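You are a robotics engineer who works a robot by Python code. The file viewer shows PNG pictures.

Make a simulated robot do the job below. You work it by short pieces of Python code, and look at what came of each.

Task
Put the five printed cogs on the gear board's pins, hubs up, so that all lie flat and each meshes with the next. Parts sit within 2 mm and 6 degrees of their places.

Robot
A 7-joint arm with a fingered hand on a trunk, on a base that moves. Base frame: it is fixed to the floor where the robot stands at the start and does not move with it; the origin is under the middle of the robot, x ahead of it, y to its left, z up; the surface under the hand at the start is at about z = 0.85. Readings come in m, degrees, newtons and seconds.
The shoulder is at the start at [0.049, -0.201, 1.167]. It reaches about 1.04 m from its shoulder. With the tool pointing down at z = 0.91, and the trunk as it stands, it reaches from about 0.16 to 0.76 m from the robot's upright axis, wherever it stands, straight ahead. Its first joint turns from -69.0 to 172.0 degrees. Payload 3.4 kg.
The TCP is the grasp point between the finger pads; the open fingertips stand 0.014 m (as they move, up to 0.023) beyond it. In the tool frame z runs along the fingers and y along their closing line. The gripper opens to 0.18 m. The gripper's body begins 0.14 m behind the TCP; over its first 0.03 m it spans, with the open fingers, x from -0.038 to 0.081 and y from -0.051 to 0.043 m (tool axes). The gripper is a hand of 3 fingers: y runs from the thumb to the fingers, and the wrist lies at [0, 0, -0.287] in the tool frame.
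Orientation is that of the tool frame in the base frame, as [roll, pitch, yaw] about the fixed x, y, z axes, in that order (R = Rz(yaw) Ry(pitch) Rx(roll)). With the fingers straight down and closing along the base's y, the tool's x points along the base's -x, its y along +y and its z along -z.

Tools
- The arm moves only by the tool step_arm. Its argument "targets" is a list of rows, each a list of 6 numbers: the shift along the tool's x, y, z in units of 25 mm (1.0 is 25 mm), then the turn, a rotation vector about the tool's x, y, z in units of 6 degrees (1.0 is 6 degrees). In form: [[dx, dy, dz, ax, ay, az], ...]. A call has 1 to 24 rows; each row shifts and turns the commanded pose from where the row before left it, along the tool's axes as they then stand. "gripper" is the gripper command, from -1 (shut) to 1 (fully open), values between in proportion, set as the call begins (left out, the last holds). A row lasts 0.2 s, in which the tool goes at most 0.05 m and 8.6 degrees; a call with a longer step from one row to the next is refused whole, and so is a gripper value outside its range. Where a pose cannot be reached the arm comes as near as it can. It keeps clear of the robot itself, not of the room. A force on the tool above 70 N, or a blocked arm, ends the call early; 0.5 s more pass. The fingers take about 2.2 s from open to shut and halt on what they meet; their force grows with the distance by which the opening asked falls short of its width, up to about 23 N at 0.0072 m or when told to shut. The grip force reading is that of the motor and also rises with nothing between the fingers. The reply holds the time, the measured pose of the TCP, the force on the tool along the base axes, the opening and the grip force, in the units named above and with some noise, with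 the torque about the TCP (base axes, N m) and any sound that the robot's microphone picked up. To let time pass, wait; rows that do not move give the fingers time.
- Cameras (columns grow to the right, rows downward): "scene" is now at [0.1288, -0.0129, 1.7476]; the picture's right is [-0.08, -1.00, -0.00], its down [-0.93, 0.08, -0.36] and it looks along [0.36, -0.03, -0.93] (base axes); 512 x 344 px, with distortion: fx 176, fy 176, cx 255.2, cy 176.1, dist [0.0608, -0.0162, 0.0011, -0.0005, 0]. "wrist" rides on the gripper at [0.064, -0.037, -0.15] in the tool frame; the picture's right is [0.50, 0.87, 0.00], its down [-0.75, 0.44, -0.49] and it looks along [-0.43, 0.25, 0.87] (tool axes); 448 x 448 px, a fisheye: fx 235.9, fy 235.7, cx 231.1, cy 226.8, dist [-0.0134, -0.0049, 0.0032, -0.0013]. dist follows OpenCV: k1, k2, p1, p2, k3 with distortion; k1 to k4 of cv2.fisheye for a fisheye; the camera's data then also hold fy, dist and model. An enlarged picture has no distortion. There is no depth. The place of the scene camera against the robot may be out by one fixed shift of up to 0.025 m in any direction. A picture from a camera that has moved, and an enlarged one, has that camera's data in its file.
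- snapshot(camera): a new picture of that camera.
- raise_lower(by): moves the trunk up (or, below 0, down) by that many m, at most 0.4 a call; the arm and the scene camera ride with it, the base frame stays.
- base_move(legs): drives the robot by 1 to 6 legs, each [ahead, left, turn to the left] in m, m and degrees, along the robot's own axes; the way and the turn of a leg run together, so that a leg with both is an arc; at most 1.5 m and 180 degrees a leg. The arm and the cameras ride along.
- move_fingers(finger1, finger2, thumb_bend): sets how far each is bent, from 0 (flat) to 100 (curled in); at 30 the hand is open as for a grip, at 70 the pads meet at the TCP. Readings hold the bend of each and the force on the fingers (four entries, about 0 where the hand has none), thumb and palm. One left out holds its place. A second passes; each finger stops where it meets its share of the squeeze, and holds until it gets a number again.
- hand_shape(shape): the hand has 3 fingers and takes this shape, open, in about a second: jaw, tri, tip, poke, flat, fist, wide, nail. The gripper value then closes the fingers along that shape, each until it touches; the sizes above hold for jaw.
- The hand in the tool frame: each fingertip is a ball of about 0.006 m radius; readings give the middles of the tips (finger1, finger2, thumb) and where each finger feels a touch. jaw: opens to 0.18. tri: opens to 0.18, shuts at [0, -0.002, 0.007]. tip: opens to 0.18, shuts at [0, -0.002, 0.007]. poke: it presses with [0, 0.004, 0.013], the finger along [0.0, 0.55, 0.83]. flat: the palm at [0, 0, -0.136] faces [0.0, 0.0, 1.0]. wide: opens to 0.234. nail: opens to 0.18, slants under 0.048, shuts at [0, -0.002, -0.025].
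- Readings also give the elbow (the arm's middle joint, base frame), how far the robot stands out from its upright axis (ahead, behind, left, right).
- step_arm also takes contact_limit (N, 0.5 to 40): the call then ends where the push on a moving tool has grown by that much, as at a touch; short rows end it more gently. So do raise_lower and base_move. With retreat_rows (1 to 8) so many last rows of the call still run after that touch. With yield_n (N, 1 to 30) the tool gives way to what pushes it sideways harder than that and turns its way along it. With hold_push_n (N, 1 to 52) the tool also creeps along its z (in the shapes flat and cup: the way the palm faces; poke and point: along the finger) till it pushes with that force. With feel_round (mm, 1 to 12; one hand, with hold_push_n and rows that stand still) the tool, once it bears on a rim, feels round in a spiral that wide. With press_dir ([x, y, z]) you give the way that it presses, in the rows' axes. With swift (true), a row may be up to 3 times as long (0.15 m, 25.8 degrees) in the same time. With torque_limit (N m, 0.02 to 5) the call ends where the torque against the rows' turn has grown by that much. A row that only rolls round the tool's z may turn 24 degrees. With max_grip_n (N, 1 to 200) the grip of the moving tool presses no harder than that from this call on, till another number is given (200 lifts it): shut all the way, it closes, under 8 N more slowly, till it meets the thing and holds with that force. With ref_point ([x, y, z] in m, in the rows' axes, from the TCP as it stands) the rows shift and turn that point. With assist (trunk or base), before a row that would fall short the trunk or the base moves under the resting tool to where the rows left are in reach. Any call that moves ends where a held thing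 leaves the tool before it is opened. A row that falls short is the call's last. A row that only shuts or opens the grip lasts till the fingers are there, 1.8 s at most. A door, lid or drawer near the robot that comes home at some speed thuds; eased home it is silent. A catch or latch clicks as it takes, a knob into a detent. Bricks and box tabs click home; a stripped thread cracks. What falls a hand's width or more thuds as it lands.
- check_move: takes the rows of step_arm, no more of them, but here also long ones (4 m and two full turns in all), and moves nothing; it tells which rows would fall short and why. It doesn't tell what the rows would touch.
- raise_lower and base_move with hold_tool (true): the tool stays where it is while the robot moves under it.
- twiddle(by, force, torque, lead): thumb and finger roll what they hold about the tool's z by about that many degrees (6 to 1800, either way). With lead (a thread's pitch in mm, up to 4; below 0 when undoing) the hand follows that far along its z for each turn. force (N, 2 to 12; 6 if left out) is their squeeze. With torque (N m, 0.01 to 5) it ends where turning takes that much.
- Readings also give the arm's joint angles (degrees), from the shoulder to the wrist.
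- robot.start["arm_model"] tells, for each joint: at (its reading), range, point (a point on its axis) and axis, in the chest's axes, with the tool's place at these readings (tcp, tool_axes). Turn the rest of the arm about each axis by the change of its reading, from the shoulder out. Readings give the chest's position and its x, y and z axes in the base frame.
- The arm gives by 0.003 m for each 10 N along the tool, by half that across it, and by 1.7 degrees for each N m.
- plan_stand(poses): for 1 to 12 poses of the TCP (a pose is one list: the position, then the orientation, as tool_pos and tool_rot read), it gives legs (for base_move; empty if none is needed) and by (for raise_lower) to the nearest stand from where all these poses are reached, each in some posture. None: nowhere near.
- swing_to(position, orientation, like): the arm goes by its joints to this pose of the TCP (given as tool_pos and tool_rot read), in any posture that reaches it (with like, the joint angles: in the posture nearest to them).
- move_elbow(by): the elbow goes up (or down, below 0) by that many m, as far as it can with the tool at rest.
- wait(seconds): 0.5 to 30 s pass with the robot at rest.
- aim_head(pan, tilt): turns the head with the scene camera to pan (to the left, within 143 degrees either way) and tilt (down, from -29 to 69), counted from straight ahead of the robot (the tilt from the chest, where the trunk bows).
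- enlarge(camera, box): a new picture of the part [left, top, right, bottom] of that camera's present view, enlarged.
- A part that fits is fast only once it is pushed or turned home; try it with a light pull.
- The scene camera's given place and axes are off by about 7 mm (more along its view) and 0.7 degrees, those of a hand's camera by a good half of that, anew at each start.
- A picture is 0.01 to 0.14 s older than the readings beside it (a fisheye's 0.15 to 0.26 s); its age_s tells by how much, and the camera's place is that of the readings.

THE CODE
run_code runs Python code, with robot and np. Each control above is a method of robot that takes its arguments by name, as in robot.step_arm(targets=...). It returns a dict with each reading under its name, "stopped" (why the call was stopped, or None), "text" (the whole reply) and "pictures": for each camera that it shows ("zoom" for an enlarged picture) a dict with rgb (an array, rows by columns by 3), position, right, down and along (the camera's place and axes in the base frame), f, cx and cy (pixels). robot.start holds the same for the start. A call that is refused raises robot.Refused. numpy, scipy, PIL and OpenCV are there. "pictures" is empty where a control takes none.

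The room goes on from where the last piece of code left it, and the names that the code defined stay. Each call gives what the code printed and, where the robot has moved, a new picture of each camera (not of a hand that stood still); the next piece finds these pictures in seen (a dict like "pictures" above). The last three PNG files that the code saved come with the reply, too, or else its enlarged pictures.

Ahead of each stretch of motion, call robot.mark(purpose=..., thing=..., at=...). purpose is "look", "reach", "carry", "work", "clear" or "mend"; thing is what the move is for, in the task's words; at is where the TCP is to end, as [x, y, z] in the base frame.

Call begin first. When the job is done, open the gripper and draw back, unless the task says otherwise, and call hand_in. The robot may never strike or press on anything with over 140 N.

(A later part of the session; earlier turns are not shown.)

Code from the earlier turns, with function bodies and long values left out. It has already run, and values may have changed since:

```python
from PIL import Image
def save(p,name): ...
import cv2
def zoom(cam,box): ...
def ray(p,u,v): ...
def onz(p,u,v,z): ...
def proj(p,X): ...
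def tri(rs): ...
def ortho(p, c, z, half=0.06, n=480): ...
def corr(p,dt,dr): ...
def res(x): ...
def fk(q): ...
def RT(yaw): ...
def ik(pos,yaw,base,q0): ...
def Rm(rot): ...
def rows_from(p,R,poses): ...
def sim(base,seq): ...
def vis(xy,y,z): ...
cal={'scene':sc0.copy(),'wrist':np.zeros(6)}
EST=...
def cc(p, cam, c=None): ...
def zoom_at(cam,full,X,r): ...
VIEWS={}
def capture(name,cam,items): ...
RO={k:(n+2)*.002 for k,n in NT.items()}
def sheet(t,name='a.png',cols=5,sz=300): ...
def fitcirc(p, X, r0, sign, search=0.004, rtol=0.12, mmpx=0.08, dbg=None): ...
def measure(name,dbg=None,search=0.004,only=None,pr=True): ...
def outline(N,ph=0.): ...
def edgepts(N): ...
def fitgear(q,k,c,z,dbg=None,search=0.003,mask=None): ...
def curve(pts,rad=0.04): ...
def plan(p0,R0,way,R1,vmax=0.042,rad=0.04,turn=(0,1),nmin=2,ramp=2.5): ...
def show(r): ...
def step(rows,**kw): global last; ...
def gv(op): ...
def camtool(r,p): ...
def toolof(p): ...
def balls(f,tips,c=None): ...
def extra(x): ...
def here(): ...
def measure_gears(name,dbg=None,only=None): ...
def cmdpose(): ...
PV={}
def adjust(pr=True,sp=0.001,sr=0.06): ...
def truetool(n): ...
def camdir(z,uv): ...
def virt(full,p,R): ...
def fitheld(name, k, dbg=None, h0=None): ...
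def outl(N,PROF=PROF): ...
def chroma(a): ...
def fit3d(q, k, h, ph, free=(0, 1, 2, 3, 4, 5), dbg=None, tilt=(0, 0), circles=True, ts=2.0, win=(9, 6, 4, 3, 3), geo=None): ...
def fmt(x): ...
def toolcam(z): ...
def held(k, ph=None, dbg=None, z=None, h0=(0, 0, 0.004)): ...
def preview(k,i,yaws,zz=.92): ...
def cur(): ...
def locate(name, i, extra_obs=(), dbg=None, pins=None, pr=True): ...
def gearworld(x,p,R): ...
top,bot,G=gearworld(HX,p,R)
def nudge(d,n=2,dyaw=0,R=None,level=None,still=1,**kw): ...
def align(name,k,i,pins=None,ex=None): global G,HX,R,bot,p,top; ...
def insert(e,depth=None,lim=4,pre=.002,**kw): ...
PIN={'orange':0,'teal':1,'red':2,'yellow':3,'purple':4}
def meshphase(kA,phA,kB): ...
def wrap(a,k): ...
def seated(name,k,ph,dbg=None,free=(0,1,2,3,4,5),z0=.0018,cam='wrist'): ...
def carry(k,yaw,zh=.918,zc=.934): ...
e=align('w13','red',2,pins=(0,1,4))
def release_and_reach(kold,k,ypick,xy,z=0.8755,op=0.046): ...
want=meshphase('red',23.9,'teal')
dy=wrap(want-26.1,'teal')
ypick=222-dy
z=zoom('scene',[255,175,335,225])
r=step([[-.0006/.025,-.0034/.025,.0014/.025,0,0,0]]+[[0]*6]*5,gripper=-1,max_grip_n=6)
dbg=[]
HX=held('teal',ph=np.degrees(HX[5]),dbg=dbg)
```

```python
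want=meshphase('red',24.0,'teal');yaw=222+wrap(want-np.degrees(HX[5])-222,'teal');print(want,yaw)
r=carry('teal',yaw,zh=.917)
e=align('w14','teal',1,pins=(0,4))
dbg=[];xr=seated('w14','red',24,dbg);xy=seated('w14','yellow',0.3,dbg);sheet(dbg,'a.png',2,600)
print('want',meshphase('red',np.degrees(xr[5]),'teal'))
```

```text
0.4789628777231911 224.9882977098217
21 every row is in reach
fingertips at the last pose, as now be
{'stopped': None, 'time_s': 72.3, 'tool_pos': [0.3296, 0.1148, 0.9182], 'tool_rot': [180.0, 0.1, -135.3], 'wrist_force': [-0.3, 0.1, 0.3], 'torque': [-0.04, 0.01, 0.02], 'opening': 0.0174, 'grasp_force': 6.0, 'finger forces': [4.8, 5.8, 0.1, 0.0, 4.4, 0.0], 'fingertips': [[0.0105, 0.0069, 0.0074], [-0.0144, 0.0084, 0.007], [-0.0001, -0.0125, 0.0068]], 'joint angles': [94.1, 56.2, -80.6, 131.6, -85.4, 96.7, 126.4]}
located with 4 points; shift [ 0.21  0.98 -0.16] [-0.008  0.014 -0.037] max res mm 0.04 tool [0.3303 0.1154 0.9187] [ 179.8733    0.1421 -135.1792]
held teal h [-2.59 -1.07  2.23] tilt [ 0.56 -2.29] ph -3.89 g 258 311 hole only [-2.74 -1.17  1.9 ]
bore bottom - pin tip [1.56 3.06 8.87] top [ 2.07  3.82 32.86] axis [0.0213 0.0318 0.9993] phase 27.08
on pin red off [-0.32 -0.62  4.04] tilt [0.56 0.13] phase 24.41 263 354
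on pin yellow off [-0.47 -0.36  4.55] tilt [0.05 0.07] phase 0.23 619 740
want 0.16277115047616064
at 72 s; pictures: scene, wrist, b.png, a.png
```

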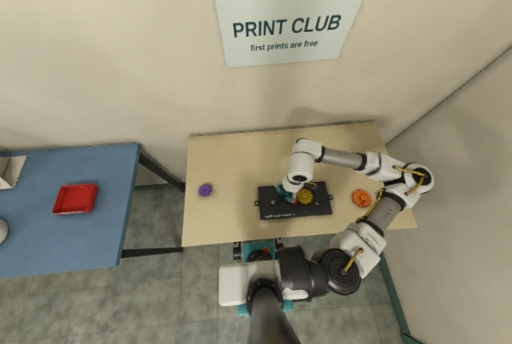

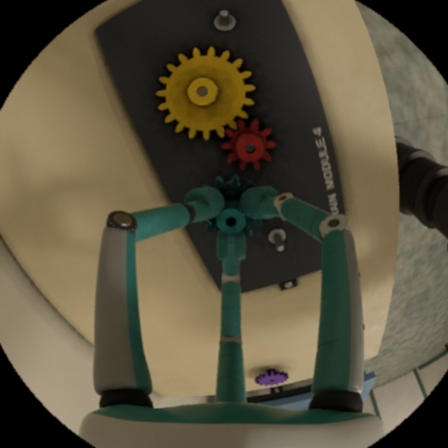

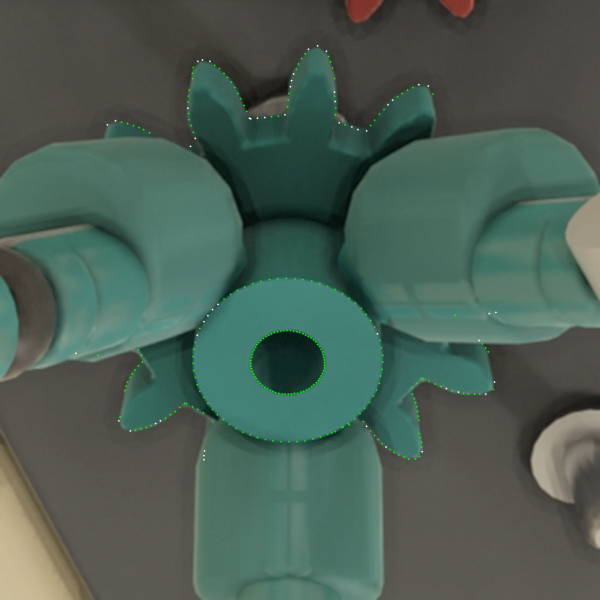

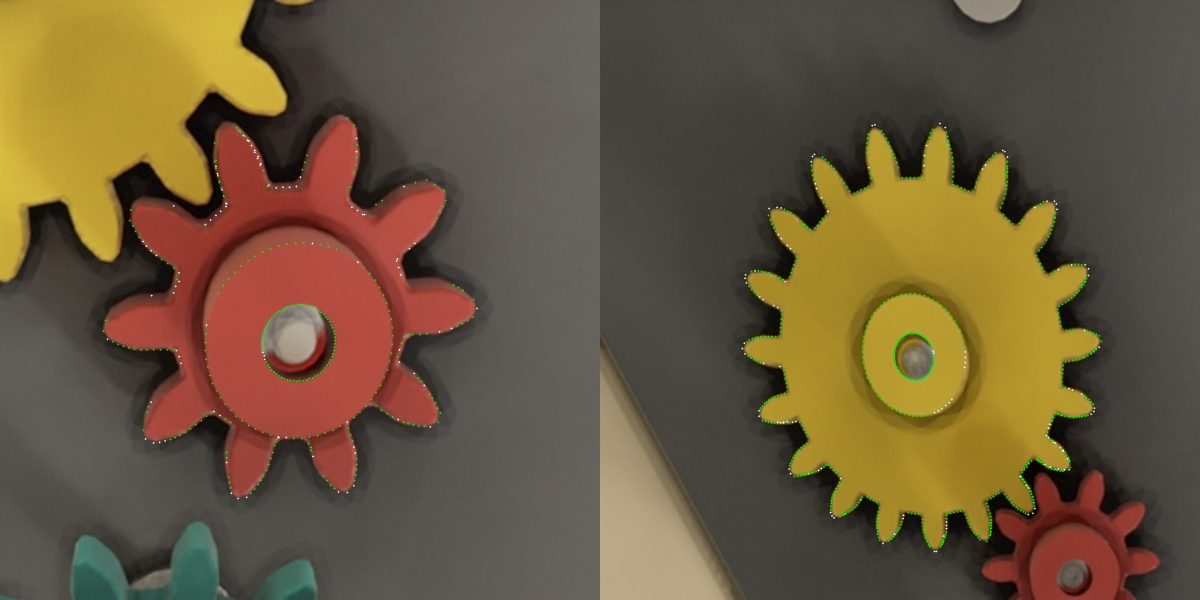

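```python
nudge([-.002,-.0037,-.006],3,dyaw=0.9,level=np.cross(G[:,2],[0,0,1])*.7)
e=align('w15','teal',1,pins=(0,4))
xr=seated('w15','red',24.3);print('want',meshphase('red',np.degrees(xr[5]),'teal'))
```

```text
{'stopped': None, 'time_s': 73.5, 'tool_pos': [0.3275, 0.1107, 0.9107], 'tool_rot': [179.9, 1.4, -134.2], 'wrist_force': [0.2, 0.5, -0.8], 'torque': [0.0, 0.0, 0.01], 'opening': 0.0186, 'grasp_force': 4.7, 'finger forces': [2.9, 5.1, 0.0, 0.1, 3.4, 0.0], 'fingertips': [[0.0124, 0.0069, 0.0065], [-0.0144, 0.0084, 0.007], [-0.0006, -0.0134, 0.0071]], 'joint angles': [93.1, 58.0, -80.5, 133.0, -86.9, 95.3, 124.9]}
located with 4 points; shift [ 0.98 -0.21  0.24] [-0.001 -0.001  0.001] max res mm 0.02 tool [0.3282 0.112  0.911 ] [ 179.9011    1.4212 -134.1573]
held teal h [-1.93 -0.94  2.07] tilt [ 0.65 -0.19] ph -3.61 g 265 315 hole only [-1.43 -0.64  3.18]
bore bottom - pin tip [0.07 0.01 1.06] top [-0.45 -0.2  25.05] axis [-0.0218 -0.0087  0.9997] phase 0.69
on pin red off [-0.34 -0.55  3.76] tilt [-0.01  0.12] phase 24.2 263 333
want 0.32895284833712424
at 74 s; pictures: scene, wrist, b.png
```

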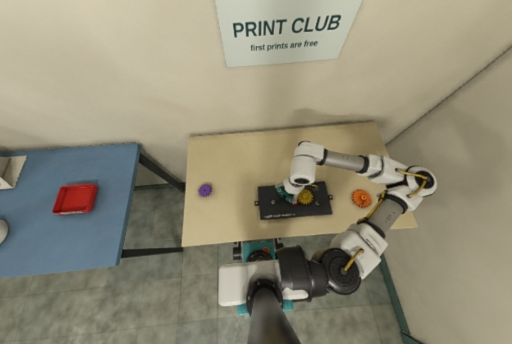

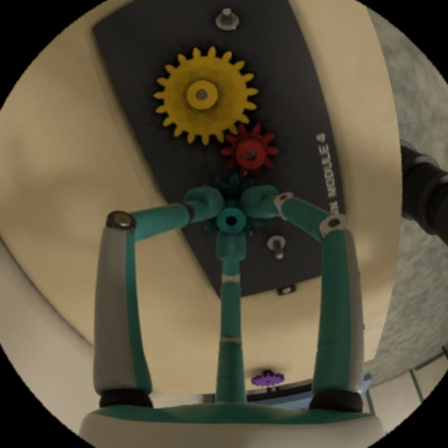

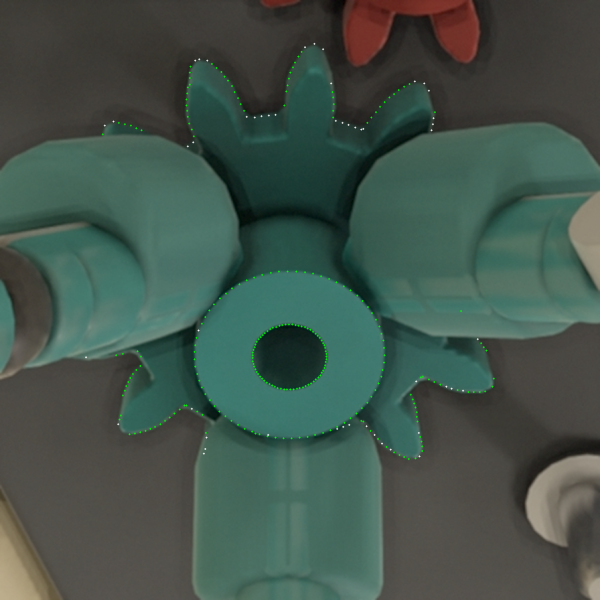

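```python
r=insert(np.array([-.0001,0,e[2]]),pre=.001)
e=align('w16','teal',1,pins=(0,4))
xr=seated('w16','red',24.3)
z=zoom('wrist',[190,130,290,230]);Image.fromarray(z['rgb']).resize((896,896),Image.BICUBIC).save('a.png')
```

```text
{'stopped': "stopped in row 9: the force on the tool changed by as much as was asked; the commanded pose now lies on the row's line, as far along as the tool got", 'time_s': 76.4, 'tool_pos': [0.3282, 0.111, 0.8874], 'tool_rot': [179.9, 1.4, -134.2], 'wrist_force': [0.0, 0.6, 1.1], 'torque': [0.03, 0.0, 0.02], 'opening': 0.0184, 'grasp_force': 6.2, 'finger forces': [4.5, 6.5, 0.0, 0.0, 4.9, 0.1], 'fingertips': [[0.0106, 0.0063, 0.0067], [-0.0144, 0.0084, 0.007], [-0.0002, -0.0132, 0.0066]], 'joint angles': [90.5, 58.4, -81.8, 133.4, -90.2, 93.6, 124.7]}
located with 4 points; shift [-1.16 -0.05  0.57] [-0.002 -0.029  0.022] max res mm 0.04 tool [0.3277 0.1113 0.8882] [ 179.8538    1.4159 -134.1556]
held teal h [-2.32 -0.58  3.11] tilt [ 0.08 -1.35] ph -3.87 g 234 273 hole only [-2.11 -0.46  3.53]
bore bottom - pin tip [ -0.49  -0.81 -20.67] top [-0.49 -0.85  3.33] axis [ 0.     -0.0016  1.    ] phase 0.44
on pin red off [-0.31 -0.66  3.5 ] tilt [ 0.06 -0.16] phase 24.16 250 313
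at 76 s; pictures: scene, wrist, b.png, a.png
```

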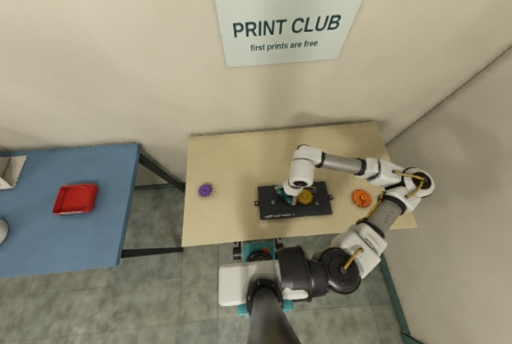

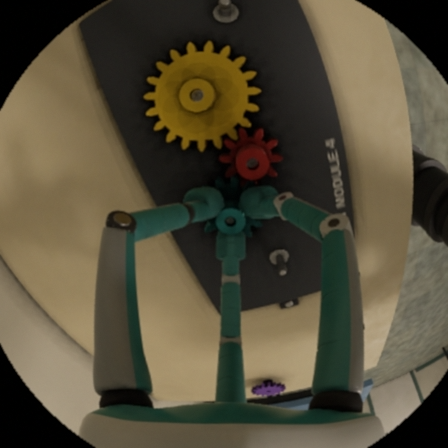

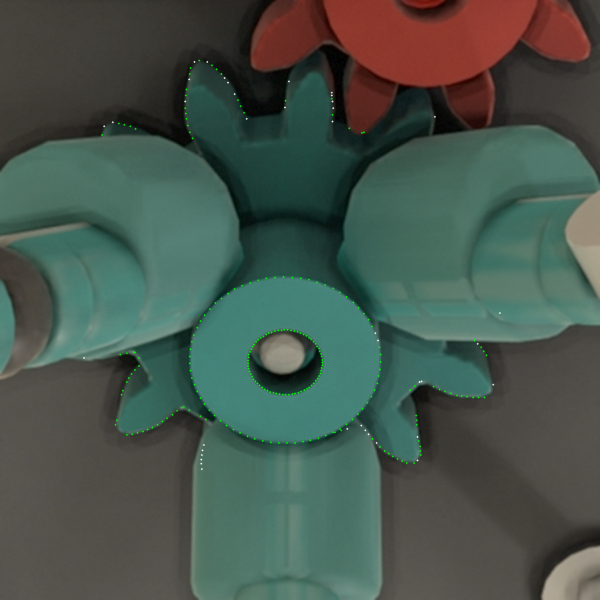

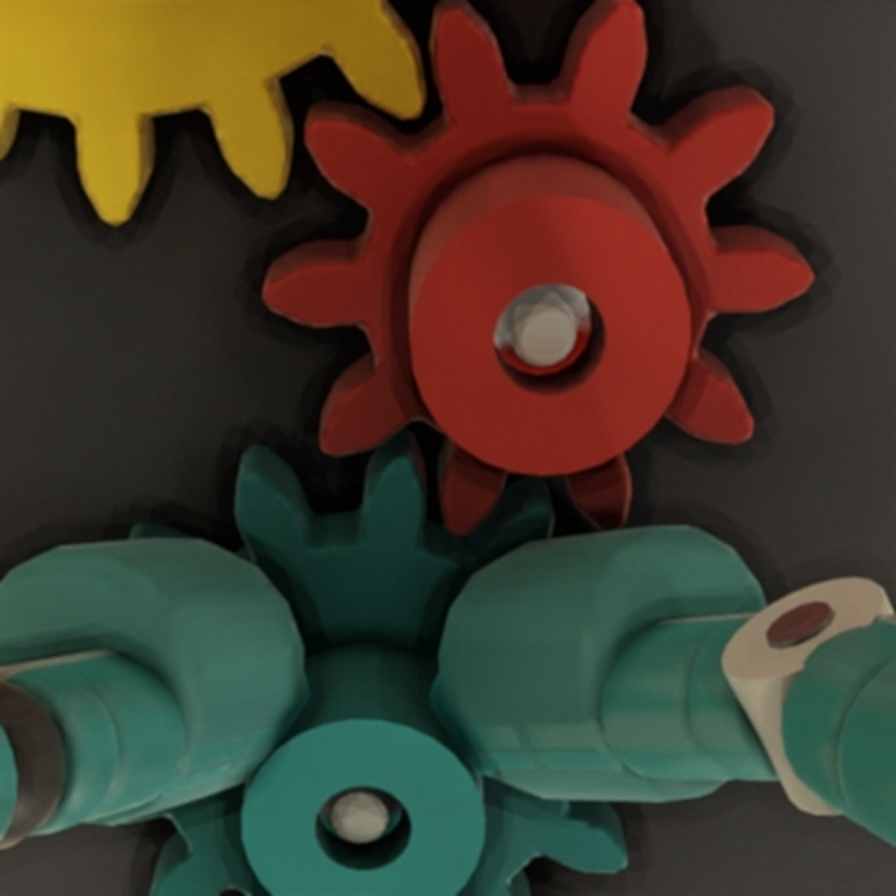

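```python
r=release_and_reach('teal','orange',268,EST['orange'][:2])
dbg=[];HX=held('orange',ph=(10.4-268)%(360/22),dbg=dbg,h0=(0,0,0));sheet(dbg,'b.png',1,700)
z=zoom('scene',[255,175,335,225]);Image.fromarray(z['rgb']).resize((1024,692),Image.BICUBIC).save('a.png')
ON={}
for k in ('yellow','red'):
    rs=[]
    for n in ('w11','w12','w13','w14','w15','w16'):
        z=VIEWS[n]['z'].get('on_'+k)
        if z is None: continue
        q=cc(z,'wrist',cal['wrist']+PV[n]);X=EST[f't{PIN[k]}']+[0,0,.003]
        x,a,b=fit3d(q,k,X,0.3 if k=='yellow' else 24.2,free=(0,1,5));d=x[:3]-q['position'];rs.append((q['position'],d/np.linalg.norm(d)))
    ON[k],e_=tri(rs);print(k,(ON[k]-EST[f't{PIN[k]}'])*1e3,e_)
```

```text
15 every row is in reach
fingertips at the last pose, as now be
{'stopped': None, 'time_s': 77.8, 'tool_pos': [0.3281, 0.1111, 0.887], 'tool_rot': [179.9, 1.4, -134.2], 'wrist_force': [0.0, 0.3, 0.7], 'torque': [0.01, 0.0, 0.0], 'opening': 0.0469, 'grasp_force': 0.1, 'finger forces': [0.0, 0.0, 0.0, 0.0, 0.0, 0.0], 'fingertips': [[0.0246, 0.0157, 0.0069], [-0.0249, 0.0157, 0.0069], [0.0003, -0.0286, 0.0073]], 'joint angles': [90.5, 58.4, -81.8, 133.5, -90.3, 93.6, 124.7]}
{'stopped': None, 'time_s': 81.2, 'tool_pos': [0.3257, -0.2602, 0.8729], 'tool_rot': [180.0, 0.3, -92.0], 'wrist_force': [-0.1, -0.3, 1.2], 'torque': [-0.02, 0.03, 0.02], 'opening': 0.047, 'grasp_force': 0.0, 'finger forces': [0.0, 0.0, 0.0, 0.1, 0.0, 0.0], 'fingertips': [[0.0246, 0.0157, 0.0069], [-0.0249, 0.0157, 0.0069], [0.0003, -0.0286, 0.0073]], 'joint angles': [89.7, 109.6, -85.9, 112.3, -88.9, 87.8, 10.4]}
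[ 0.3255 -0.2593  0.8755] [ 0.326  -0.2594  0.8737]
held orange h [2.49 0.08 0.75] tilt [-0.13 -0.44] ph 4.21 g 400 485 hole only [3.32 0.58 2.69]
yellow [-0.206  -0.4176  2.463 ] [0.08, 0.07, 0.03, 0.12]
red [-0.3763 -0.133   1.8567] [0.05, 0.06, 0.07]
at 81 s; pictures: scene, wrist, b.png, a.png
```

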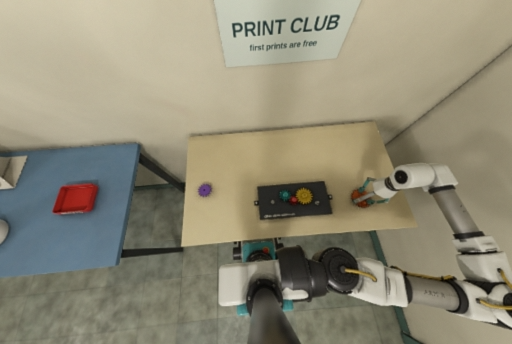

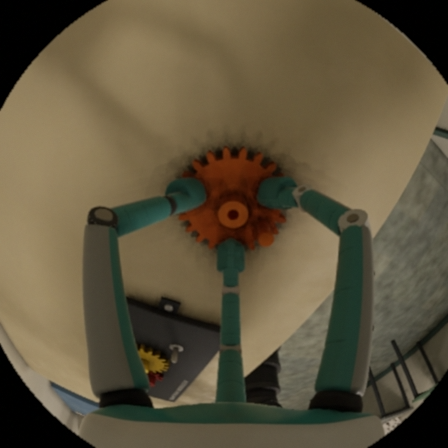

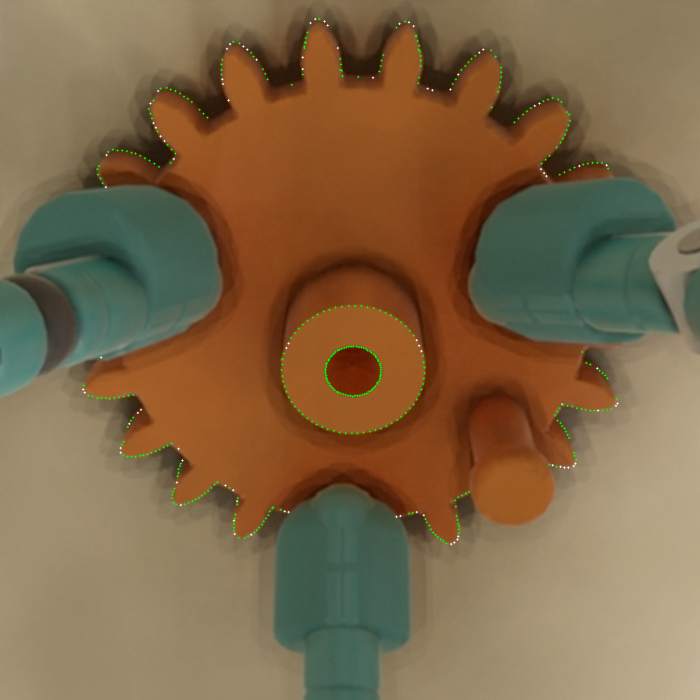

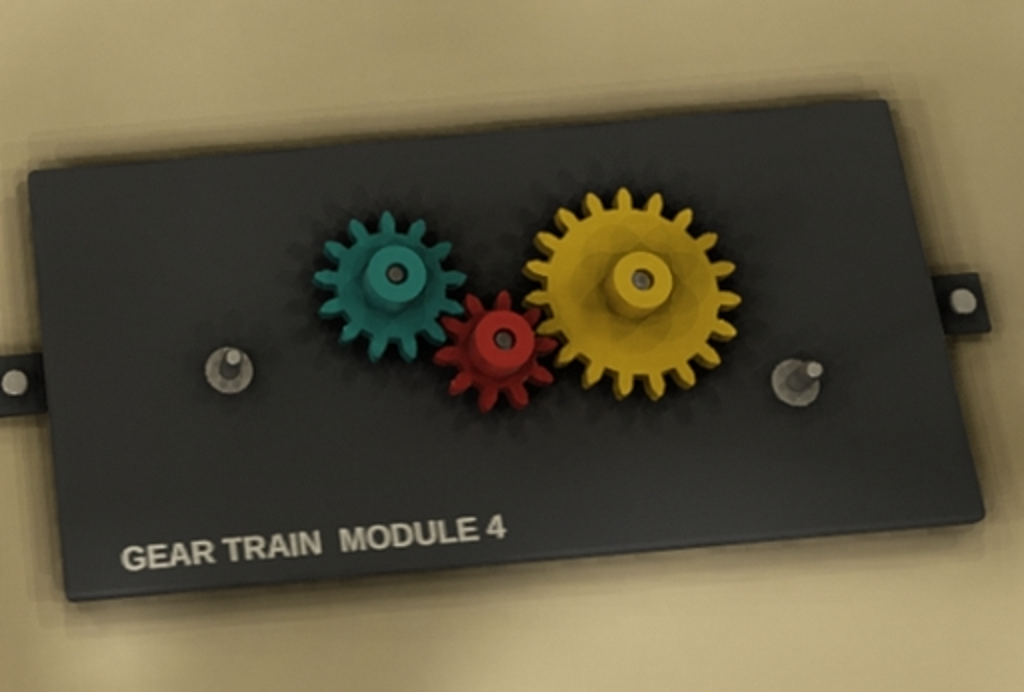

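```python
v=capture('s5','scene',['p0','p4']);measure('s5',pr=False)
xt=seated('s5','teal',0.4,cam='scene',free=(0,1,5));xr=seated('s5','red',23.9,cam='scene',free=(0,1,5));xy=seated('s5','yellow',0.3,cam='scene',free=(0,1,5))
_held=held
def held(k,**kw):
    x=_held(k,**kw).copy();x[:3]+=np.array([-.43,-.25,-1])*.0017  # size cue reads 1.7 mm too near
    return x
robot.mark(purpose='reach',thing='orange cog',at=[0.3255,-0.261,0.874])
r=step([[.0016/.025,.0002/.025,0,0,0,0]]+[[0]*6]*5,gripper=-1,max_grip_n=6);print(r.get('touch'))
dbg=[];HX=held('orange',ph=np.degrees(HX[5]),dbg=dbg);sheet(dbg,'b.png',1,700)
```

```text
on pin teal off [-0.13 -0.46  1.8 ] tilt [0. 0.] phase 0.37 385 457
on pin red off [-0.19 -0.5   1.8 ] tilt [0. 0.] phase 23.84 291 341
on pin yellow off [-0.02 -0.7   1.8 ] tilt [0. 0.] phase 0.26 442 550
{'stopped': None, 'time_s': 83.1, 'tool_pos': [0.3261, -0.2614, 0.8732], 'tool_rot': [-179.9, 0.3, -92.0], 'wrist_force': [0.3, 0.1, -0.1], 'torque': [-0.02, 0.02, 0.01], 'opening': 0.0202, 'grasp_force': 4.8, 'finger forces': [3.8, 3.2, 0.1, 0.0, 3.2, 0.0], 'fingertips': [[0.0143, 0.0078, 0.0077], [-0.0136, 0.0068, 0.0064], [-0.0002, -0.014, 0.0064]], 'joint angles': [89.7, 109.6, -85.8, 111.9, -88.9, 87.8, 10.0]}
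[[0.0107, 0.0059, 0.0075], [-0.0089, 0.0062, 0.0061], [0.0009, -0.0103, 0.0055]]
held orange h [ 0.46 -1.3   2.66] tilt [0.05 0.03] ph 3.58 g 430 512 hole only [ 1.35 -0.74  4.69]
at 83 s; pictures: scene, wrist, b.png
```

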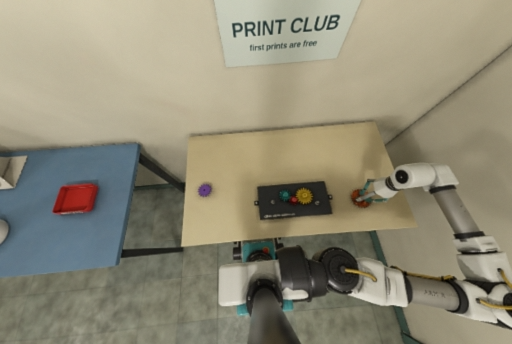

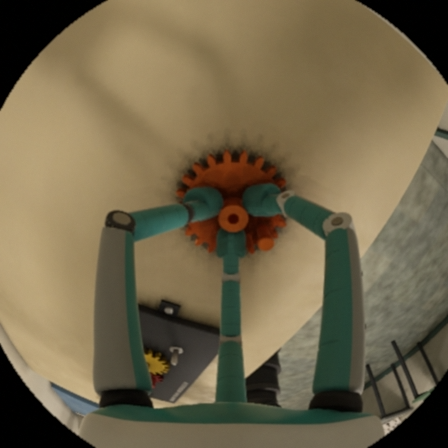

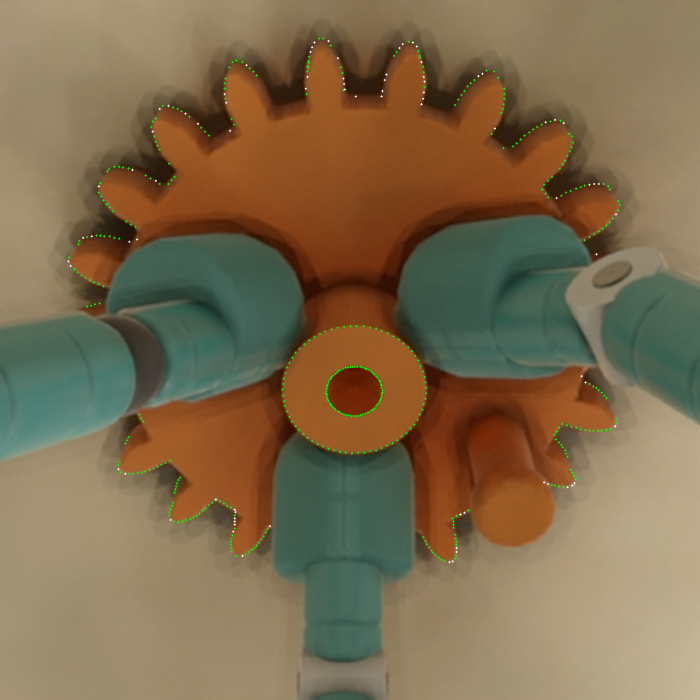

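```python
ON={'yellow':EST['t3']+[-.0002,-.0004,.002],'red':EST['t2']+[-.00035,-.00015,.002],'teal':EST['t1']+[-.0003,-.00015,.002]}
PHB={'yellow':.25,'red':24.0,'teal':.4}
def landmarks(ks):
    def ex(dbg):
        full=robot.snapshot(camera='wrist')['pictures']['wrist'];out=[]
        for k in ks:
            z=zoom_at('wrist',full,ON[k]-[0,0,.012],RO[k]+.01)
            if z is None: continue
            q=cc(z,'wrist');r=fitcirc(q,ON[k],.011,1,search=.005,rtol=.03)
            r2=fitcirc(q,ON[k],.00425,-1,search=.005,rtol=.03)
            h=fitgear(q,k,ON[k],ON[k][2]-.0164,search=.004)[0];h=q['position']+(h-q['position'])*1;h[2]=ON[k][2]
            x,a,b=fit3d(q,k,h,PHB[k],free=(0,1,5),dbg=dbg,win=(12,9,6,4,3));print(' landmark',k,np.round((x[:3]-ON[k])*1e3,2),'phase',round(np.degrees(x[5]),2),a,b)
            if a>150: out.append((ON[k],z,proj(q,x[:3])[0]))
        return out
    return ex
want=meshphase('teal',0.4,'orange');yaw=268+wrap(want-np.degrees(HX[5])-268,'orange');print(want,yaw)
r=carry('orange',yaw,zh=.918,zc=.936)
e=align('w17','orange',0,pins=(4,),ex=landmarks(('teal','red','yellow')))
```

```text
15.114523444971379 273.34834413540807
19 every row is in reach
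fingertips at the last pose, as now be
{'stopped': None, 'time_s': 87.5, 'tool_pos': [0.2976, 0.1765, 0.921], 'tool_rot': [179.9, 0.0, -86.8], 'wrist_force': [0.6, 0.8, -1.1], 'torque': [-0.02, -0.02, -0.02], 'opening': 0.0188, 'grasp_force': 6.7, 'finger forces': [5.7, 4.6, 0.1, 0.0, 3.9, 0.0], 'fingertips': [[0.0125, 0.0076, 0.0071], [-0.0127, 0.0072, 0.0068], [0.0004, -0.0138, 0.006]], 'joint angles': [94.6, 43.0, -81.0, 132.7, -84.7, 96.8, 92.5]}
 landmark teal [-1.19 -1.51  0.  ] phase 0.19 299 473
 landmark red [-1.27 -1.64  0.  ] phase 23.77 229 296
 landmark yellow [-1.19 -1.94  0.  ] phase 0.29 510 607
located with 5 points; shift [-1.95  0.48  0.72] [0.029 0.039 0.005] max res mm 0.21 tool [0.297  0.1784 0.9206] [179.6329  -0.0311 -86.8436]
held orange h [ 0.86 -0.86  3.4 ] tilt [1.18 0.83] ph 3.26 g 493 561 hole only [ 1.21 -0.64  4.2 ]
bore bottom - pin tip [-0.61  2.04 10.28] top [-0.93  1.69 34.28] axis [-0.0135 -0.0147  0.9998] phase 14.6
at 88 s; pictures: scene, wrist
```

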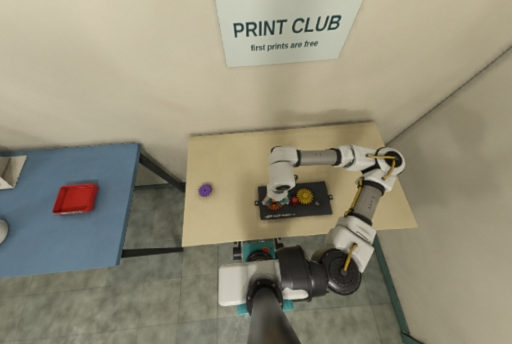

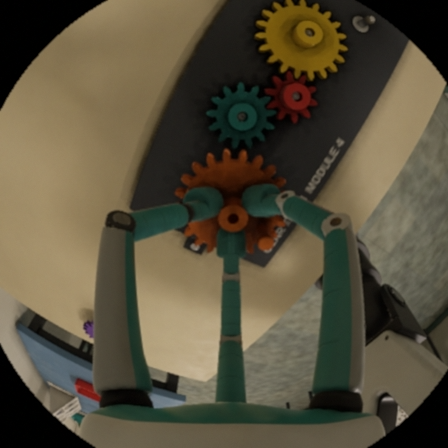

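```python
nudge([.0007,-.002,-.0075],3,dyaw=0.5)
e=align('w18','orange',0,pins=(4,),ex=landmarks(('teal','red','yellow')))
z=zoom('wrist',[185,85,295,195]);Image.fromarray(z['rgb']).resize((896,896),Image.BICUBIC).save('a.png')
```

```text
{'stopped': None, 'time_s': 88.6, 'tool_pos': [0.2985, 0.1753, 0.9112], 'tool_rot': [179.7, 0.1, -86.3], 'wrist_force': [0.2, 0.3, 0.0], 'torque': [0.03, -0.01, 0.0], 'opening': 0.0188, 'grasp_force': 6.5, 'finger forces': [5.6, 4.6, 0.1, 0.0, 3.8, 0.0], 'fingertips': [[0.0125, 0.0076, 0.0071], [-0.0127, 0.0072, 0.0068], [0.0004, -0.0138, 0.006]], 'joint angles': [93.7, 43.6, -81.6, 132.9, -86.0, 96.3, 91.4]}
 landmark teal [-1.96 -1.51  0.  ] phase 0.37 331 482
 landmark red [-1.83 -1.33  0.  ] phase 24.13 245 299
 landmark yellow [-1.86 -1.2   0.  ] phase 0.32 533 610
located with 5 points; shift [-2.71  0.76 -0.81] [0.033 0.038 0.042] max res mm 0.24 tool [0.2984 0.1769 0.9123] [179.6058   0.0479 -86.2945]
held orange h [ 0.93 -0.81  3.59] tilt [1.1  0.86] ph 3.28 g 461 526 hole only [ 1.22 -0.63  4.22]
bore bottom - pin tip [0.84 0.41 2.13] top [ 0.56  0.01 26.13] axis [-0.0113 -0.0166  0.9998] phase 15.17
at 89 s; pictures: scene, wrist, a.png
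```

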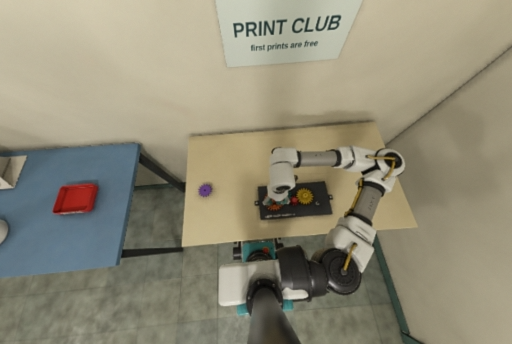

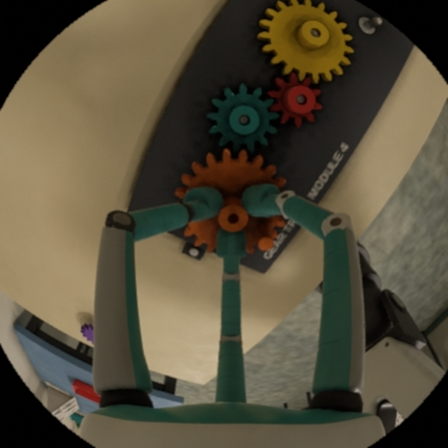

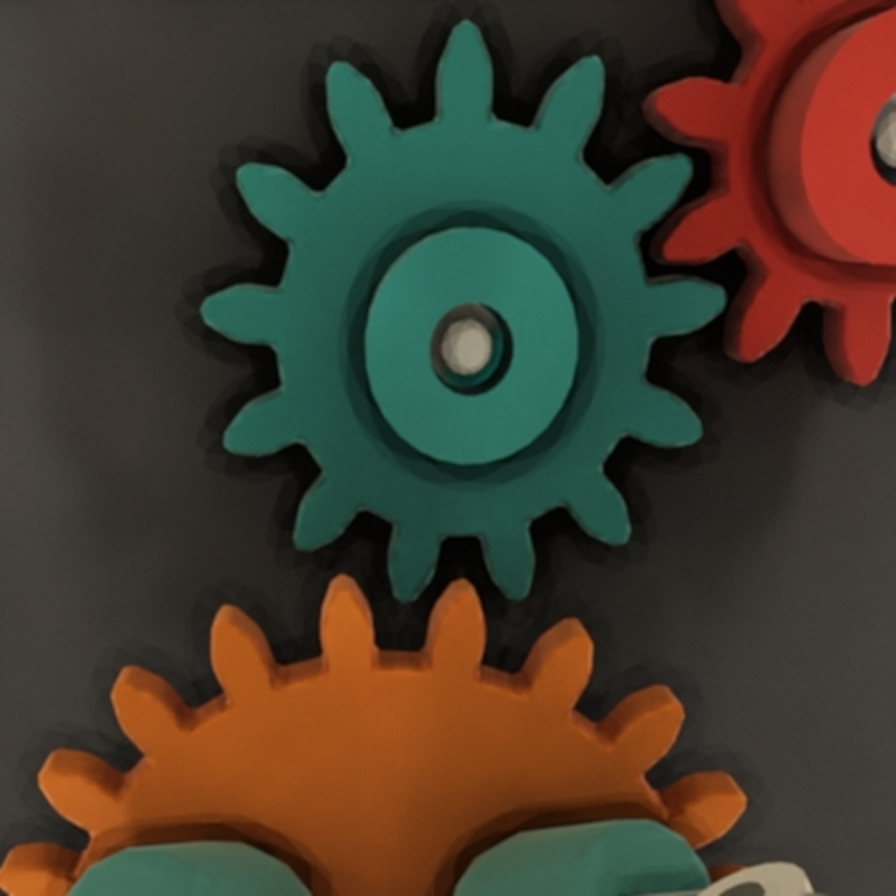

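```python
r=insert(np.array([.0008,.0003,e[2]]),pre=.0008)
e=align('w19','orange',0,pins=(4,),ex=landmarks(('teal','red','yellow')))
z=zoom('wrist',[170,110,300,250]);Image.fromarray(z['rgb']).resize((896,896),Image.BICUBIC).save('a.png')
```

```text
{'stopped': "stopped in row 10: the force on the tool changed by as much as was asked; the commanded pose now lies on the row's line, as far along as the tool got", 'time_s': 91.4, 'tool_pos': [0.2978, 0.1761, 0.888], 'tool_rot': [179.7, 0.1, -86.3], 'wrist_force': [0.9, -0.7, 1.5], 'torque': [0.0, 0.0, -0.01], 'opening': 0.0186, 'grasp_force': 5.8, 'finger forces': [6.5, 4.8, 0.0, 0.1, 4.2, 0.0], 'fingertips': [[0.0125, 0.0076, 0.0071], [-0.0129, 0.0068, 0.0056], [0.0004, -0.0138, 0.006]], 'joint angles': [91.1, 43.8, -83.3, 133.2, -89.8, 95.0, 91.3]}
 landmark teal [ 0.04 -1.78  0.  ] phase 0.78 299 473
 landmark red [-0.14 -1.98  0.  ] phase 24.48 232 304
 landmark yellow [ 0.07 -2.27  0.  ] phase 0.46 457 580
located with 5 points; shift [-1.14  1.22  1.26] [0.043 0.049 0.035] max res mm 0.2 tool [0.2973 0.1766 0.8876] [179.6652   0.1098 -86.3294]
held orange h [ 0.53 -0.57  4.2 ] tilt [ 0.06 -0.16] ph 2.13 g 370 428 hole only [ 0.84 -0.39  4.77]
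bore bottom - pin tip [ -0.46   0.1  -21.99] top [-0.35  0.13  2.01] axis [0.0047 0.0012 1.    ] phase 13.98
at 91 s; pictures: scene, wrist, a.png
```

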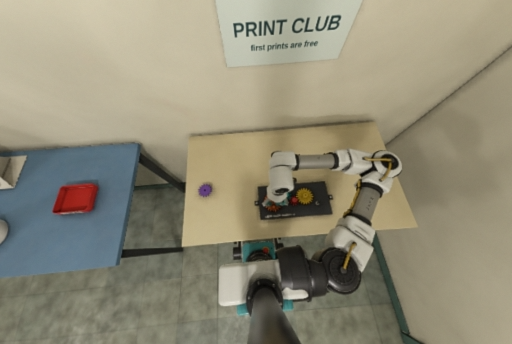

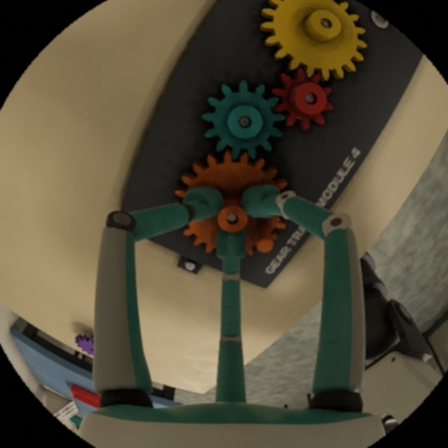

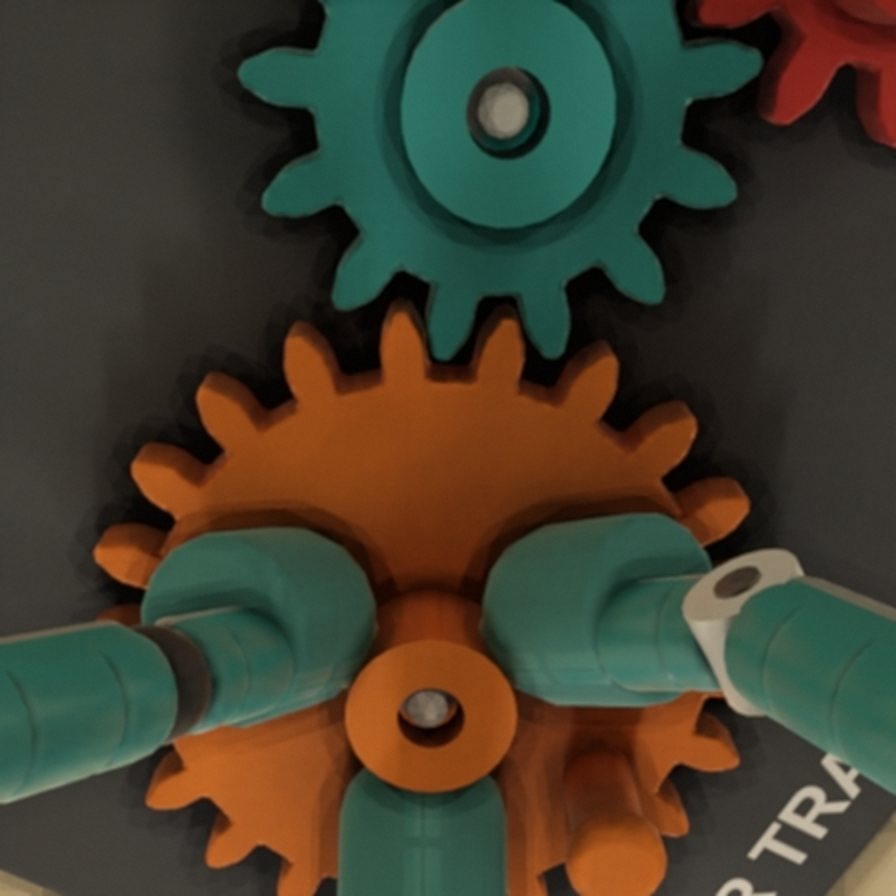

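```python
def side(full,ang):
    p,R=toolof(full);q=cc(full,'wrist');u=np.array([np.cos(np.radians(ang)),np.sin(np.radians(ang)),0])
    rr=np.arange(-.01,.12,.00025);zz=np.arange(-.15,.03,.00025);Z,Rr=np.meshgrid(zz,rr,indexing='ij')
    X=p+(Rr[...,None]*u+Z[...,None]*[0,0,1.])@R.T
    uv=proj(q,X.reshape(-1,3)).reshape(*Z.shape,2).astype(np.float32);im=cv2.remap(full['rgb'],uv[...,0],uv[...,1],cv2.INTER_CUBIC);im=np.uint8(255*(im/255.)**.7)
    for r_ in range(0,120,20): cv2.line(im,(40+r_*4,0),(40+r_*4,720),(255,255,0),1);cv2.putText(im,str(r_),(42+r_*4,715),0,.45,(255,255,255),1)
    for z_ in range(-140,30,20): cv2.line(im,(0,600+z_*4),(520,600+z_*4),(255,255,0),1);cv2.putText(im,str(z_),(0,598+z_*4),0,.45,(255,255,255),1)
    return im
Image.fromarray(np.hstack([side(VIEWS[n]['full'],30) for n in ('w1','w2','w19')])).save('a.png')
v=VIEWS['s5']['full'];z=zoom('scene',[188,177,222,203]);q=cc(z,'scene');X=onz(cc(v,'scene'),205,190,.8767)
r=fitcirc(q,X,.00425,-1,search=.008);PUR=r[0];print(r,fitgear(q,'purple',PUR,PUR[2]))
for n in ('w6','w10'):
    q=cc(VIEWS[n]['z']['pflip'],'wrist');print(n,fitcirc(q,PUR,.00425,-1,search=.006),fitgear(q,'purple',PUR,PUR[2],search=.005))
sheet([VIEWS[n]['z']['pflip']['rgb'] for n in ('w6','w10')],'b.png',2,600)
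f=robot.snapshot(camera='scene')['pictures']['scene'];print([onz(cc(f,'scene'),u,v_,.853) for u,v_ in ((182,246),(189,136))])
```

```text
(array([0.3511, 0.5214, 0.8767]), np.float64(0.004571552005484212), np.float64(0.7361111111111112)) (array([0.351 , 0.5215, 0.8767]), np.float64(14.918427309331017), np.float64(0.9894710831493029), np.float64(0.4054602473112901))
w6 (array([0.3508, 0.5166, 0.8767]), np.float64(0.004469851327625725), np.float64(0.75)) (array([0.3507, 0.5164, 0.8767]), np.float64(14.809614422579346), np.float64(0.9598130658834169), np.float64(0.3089916704605583))
w10 (array([0.3511, 0.5209, 0.8767]), np.float64(0.00466972011277514), np.float64(0.875)) (array([0.3511, 0.5208, 0.8767]), np.float64(14.82235820869495), np.float64(0.9810707487507557), np.float64(0.4549557526406638))
[array([0.0909, 0.5993, 0.853 ]), array([0.6857, 0.659 , 0.853 ])]
at 91 s; pictures: a.png, b.png
```

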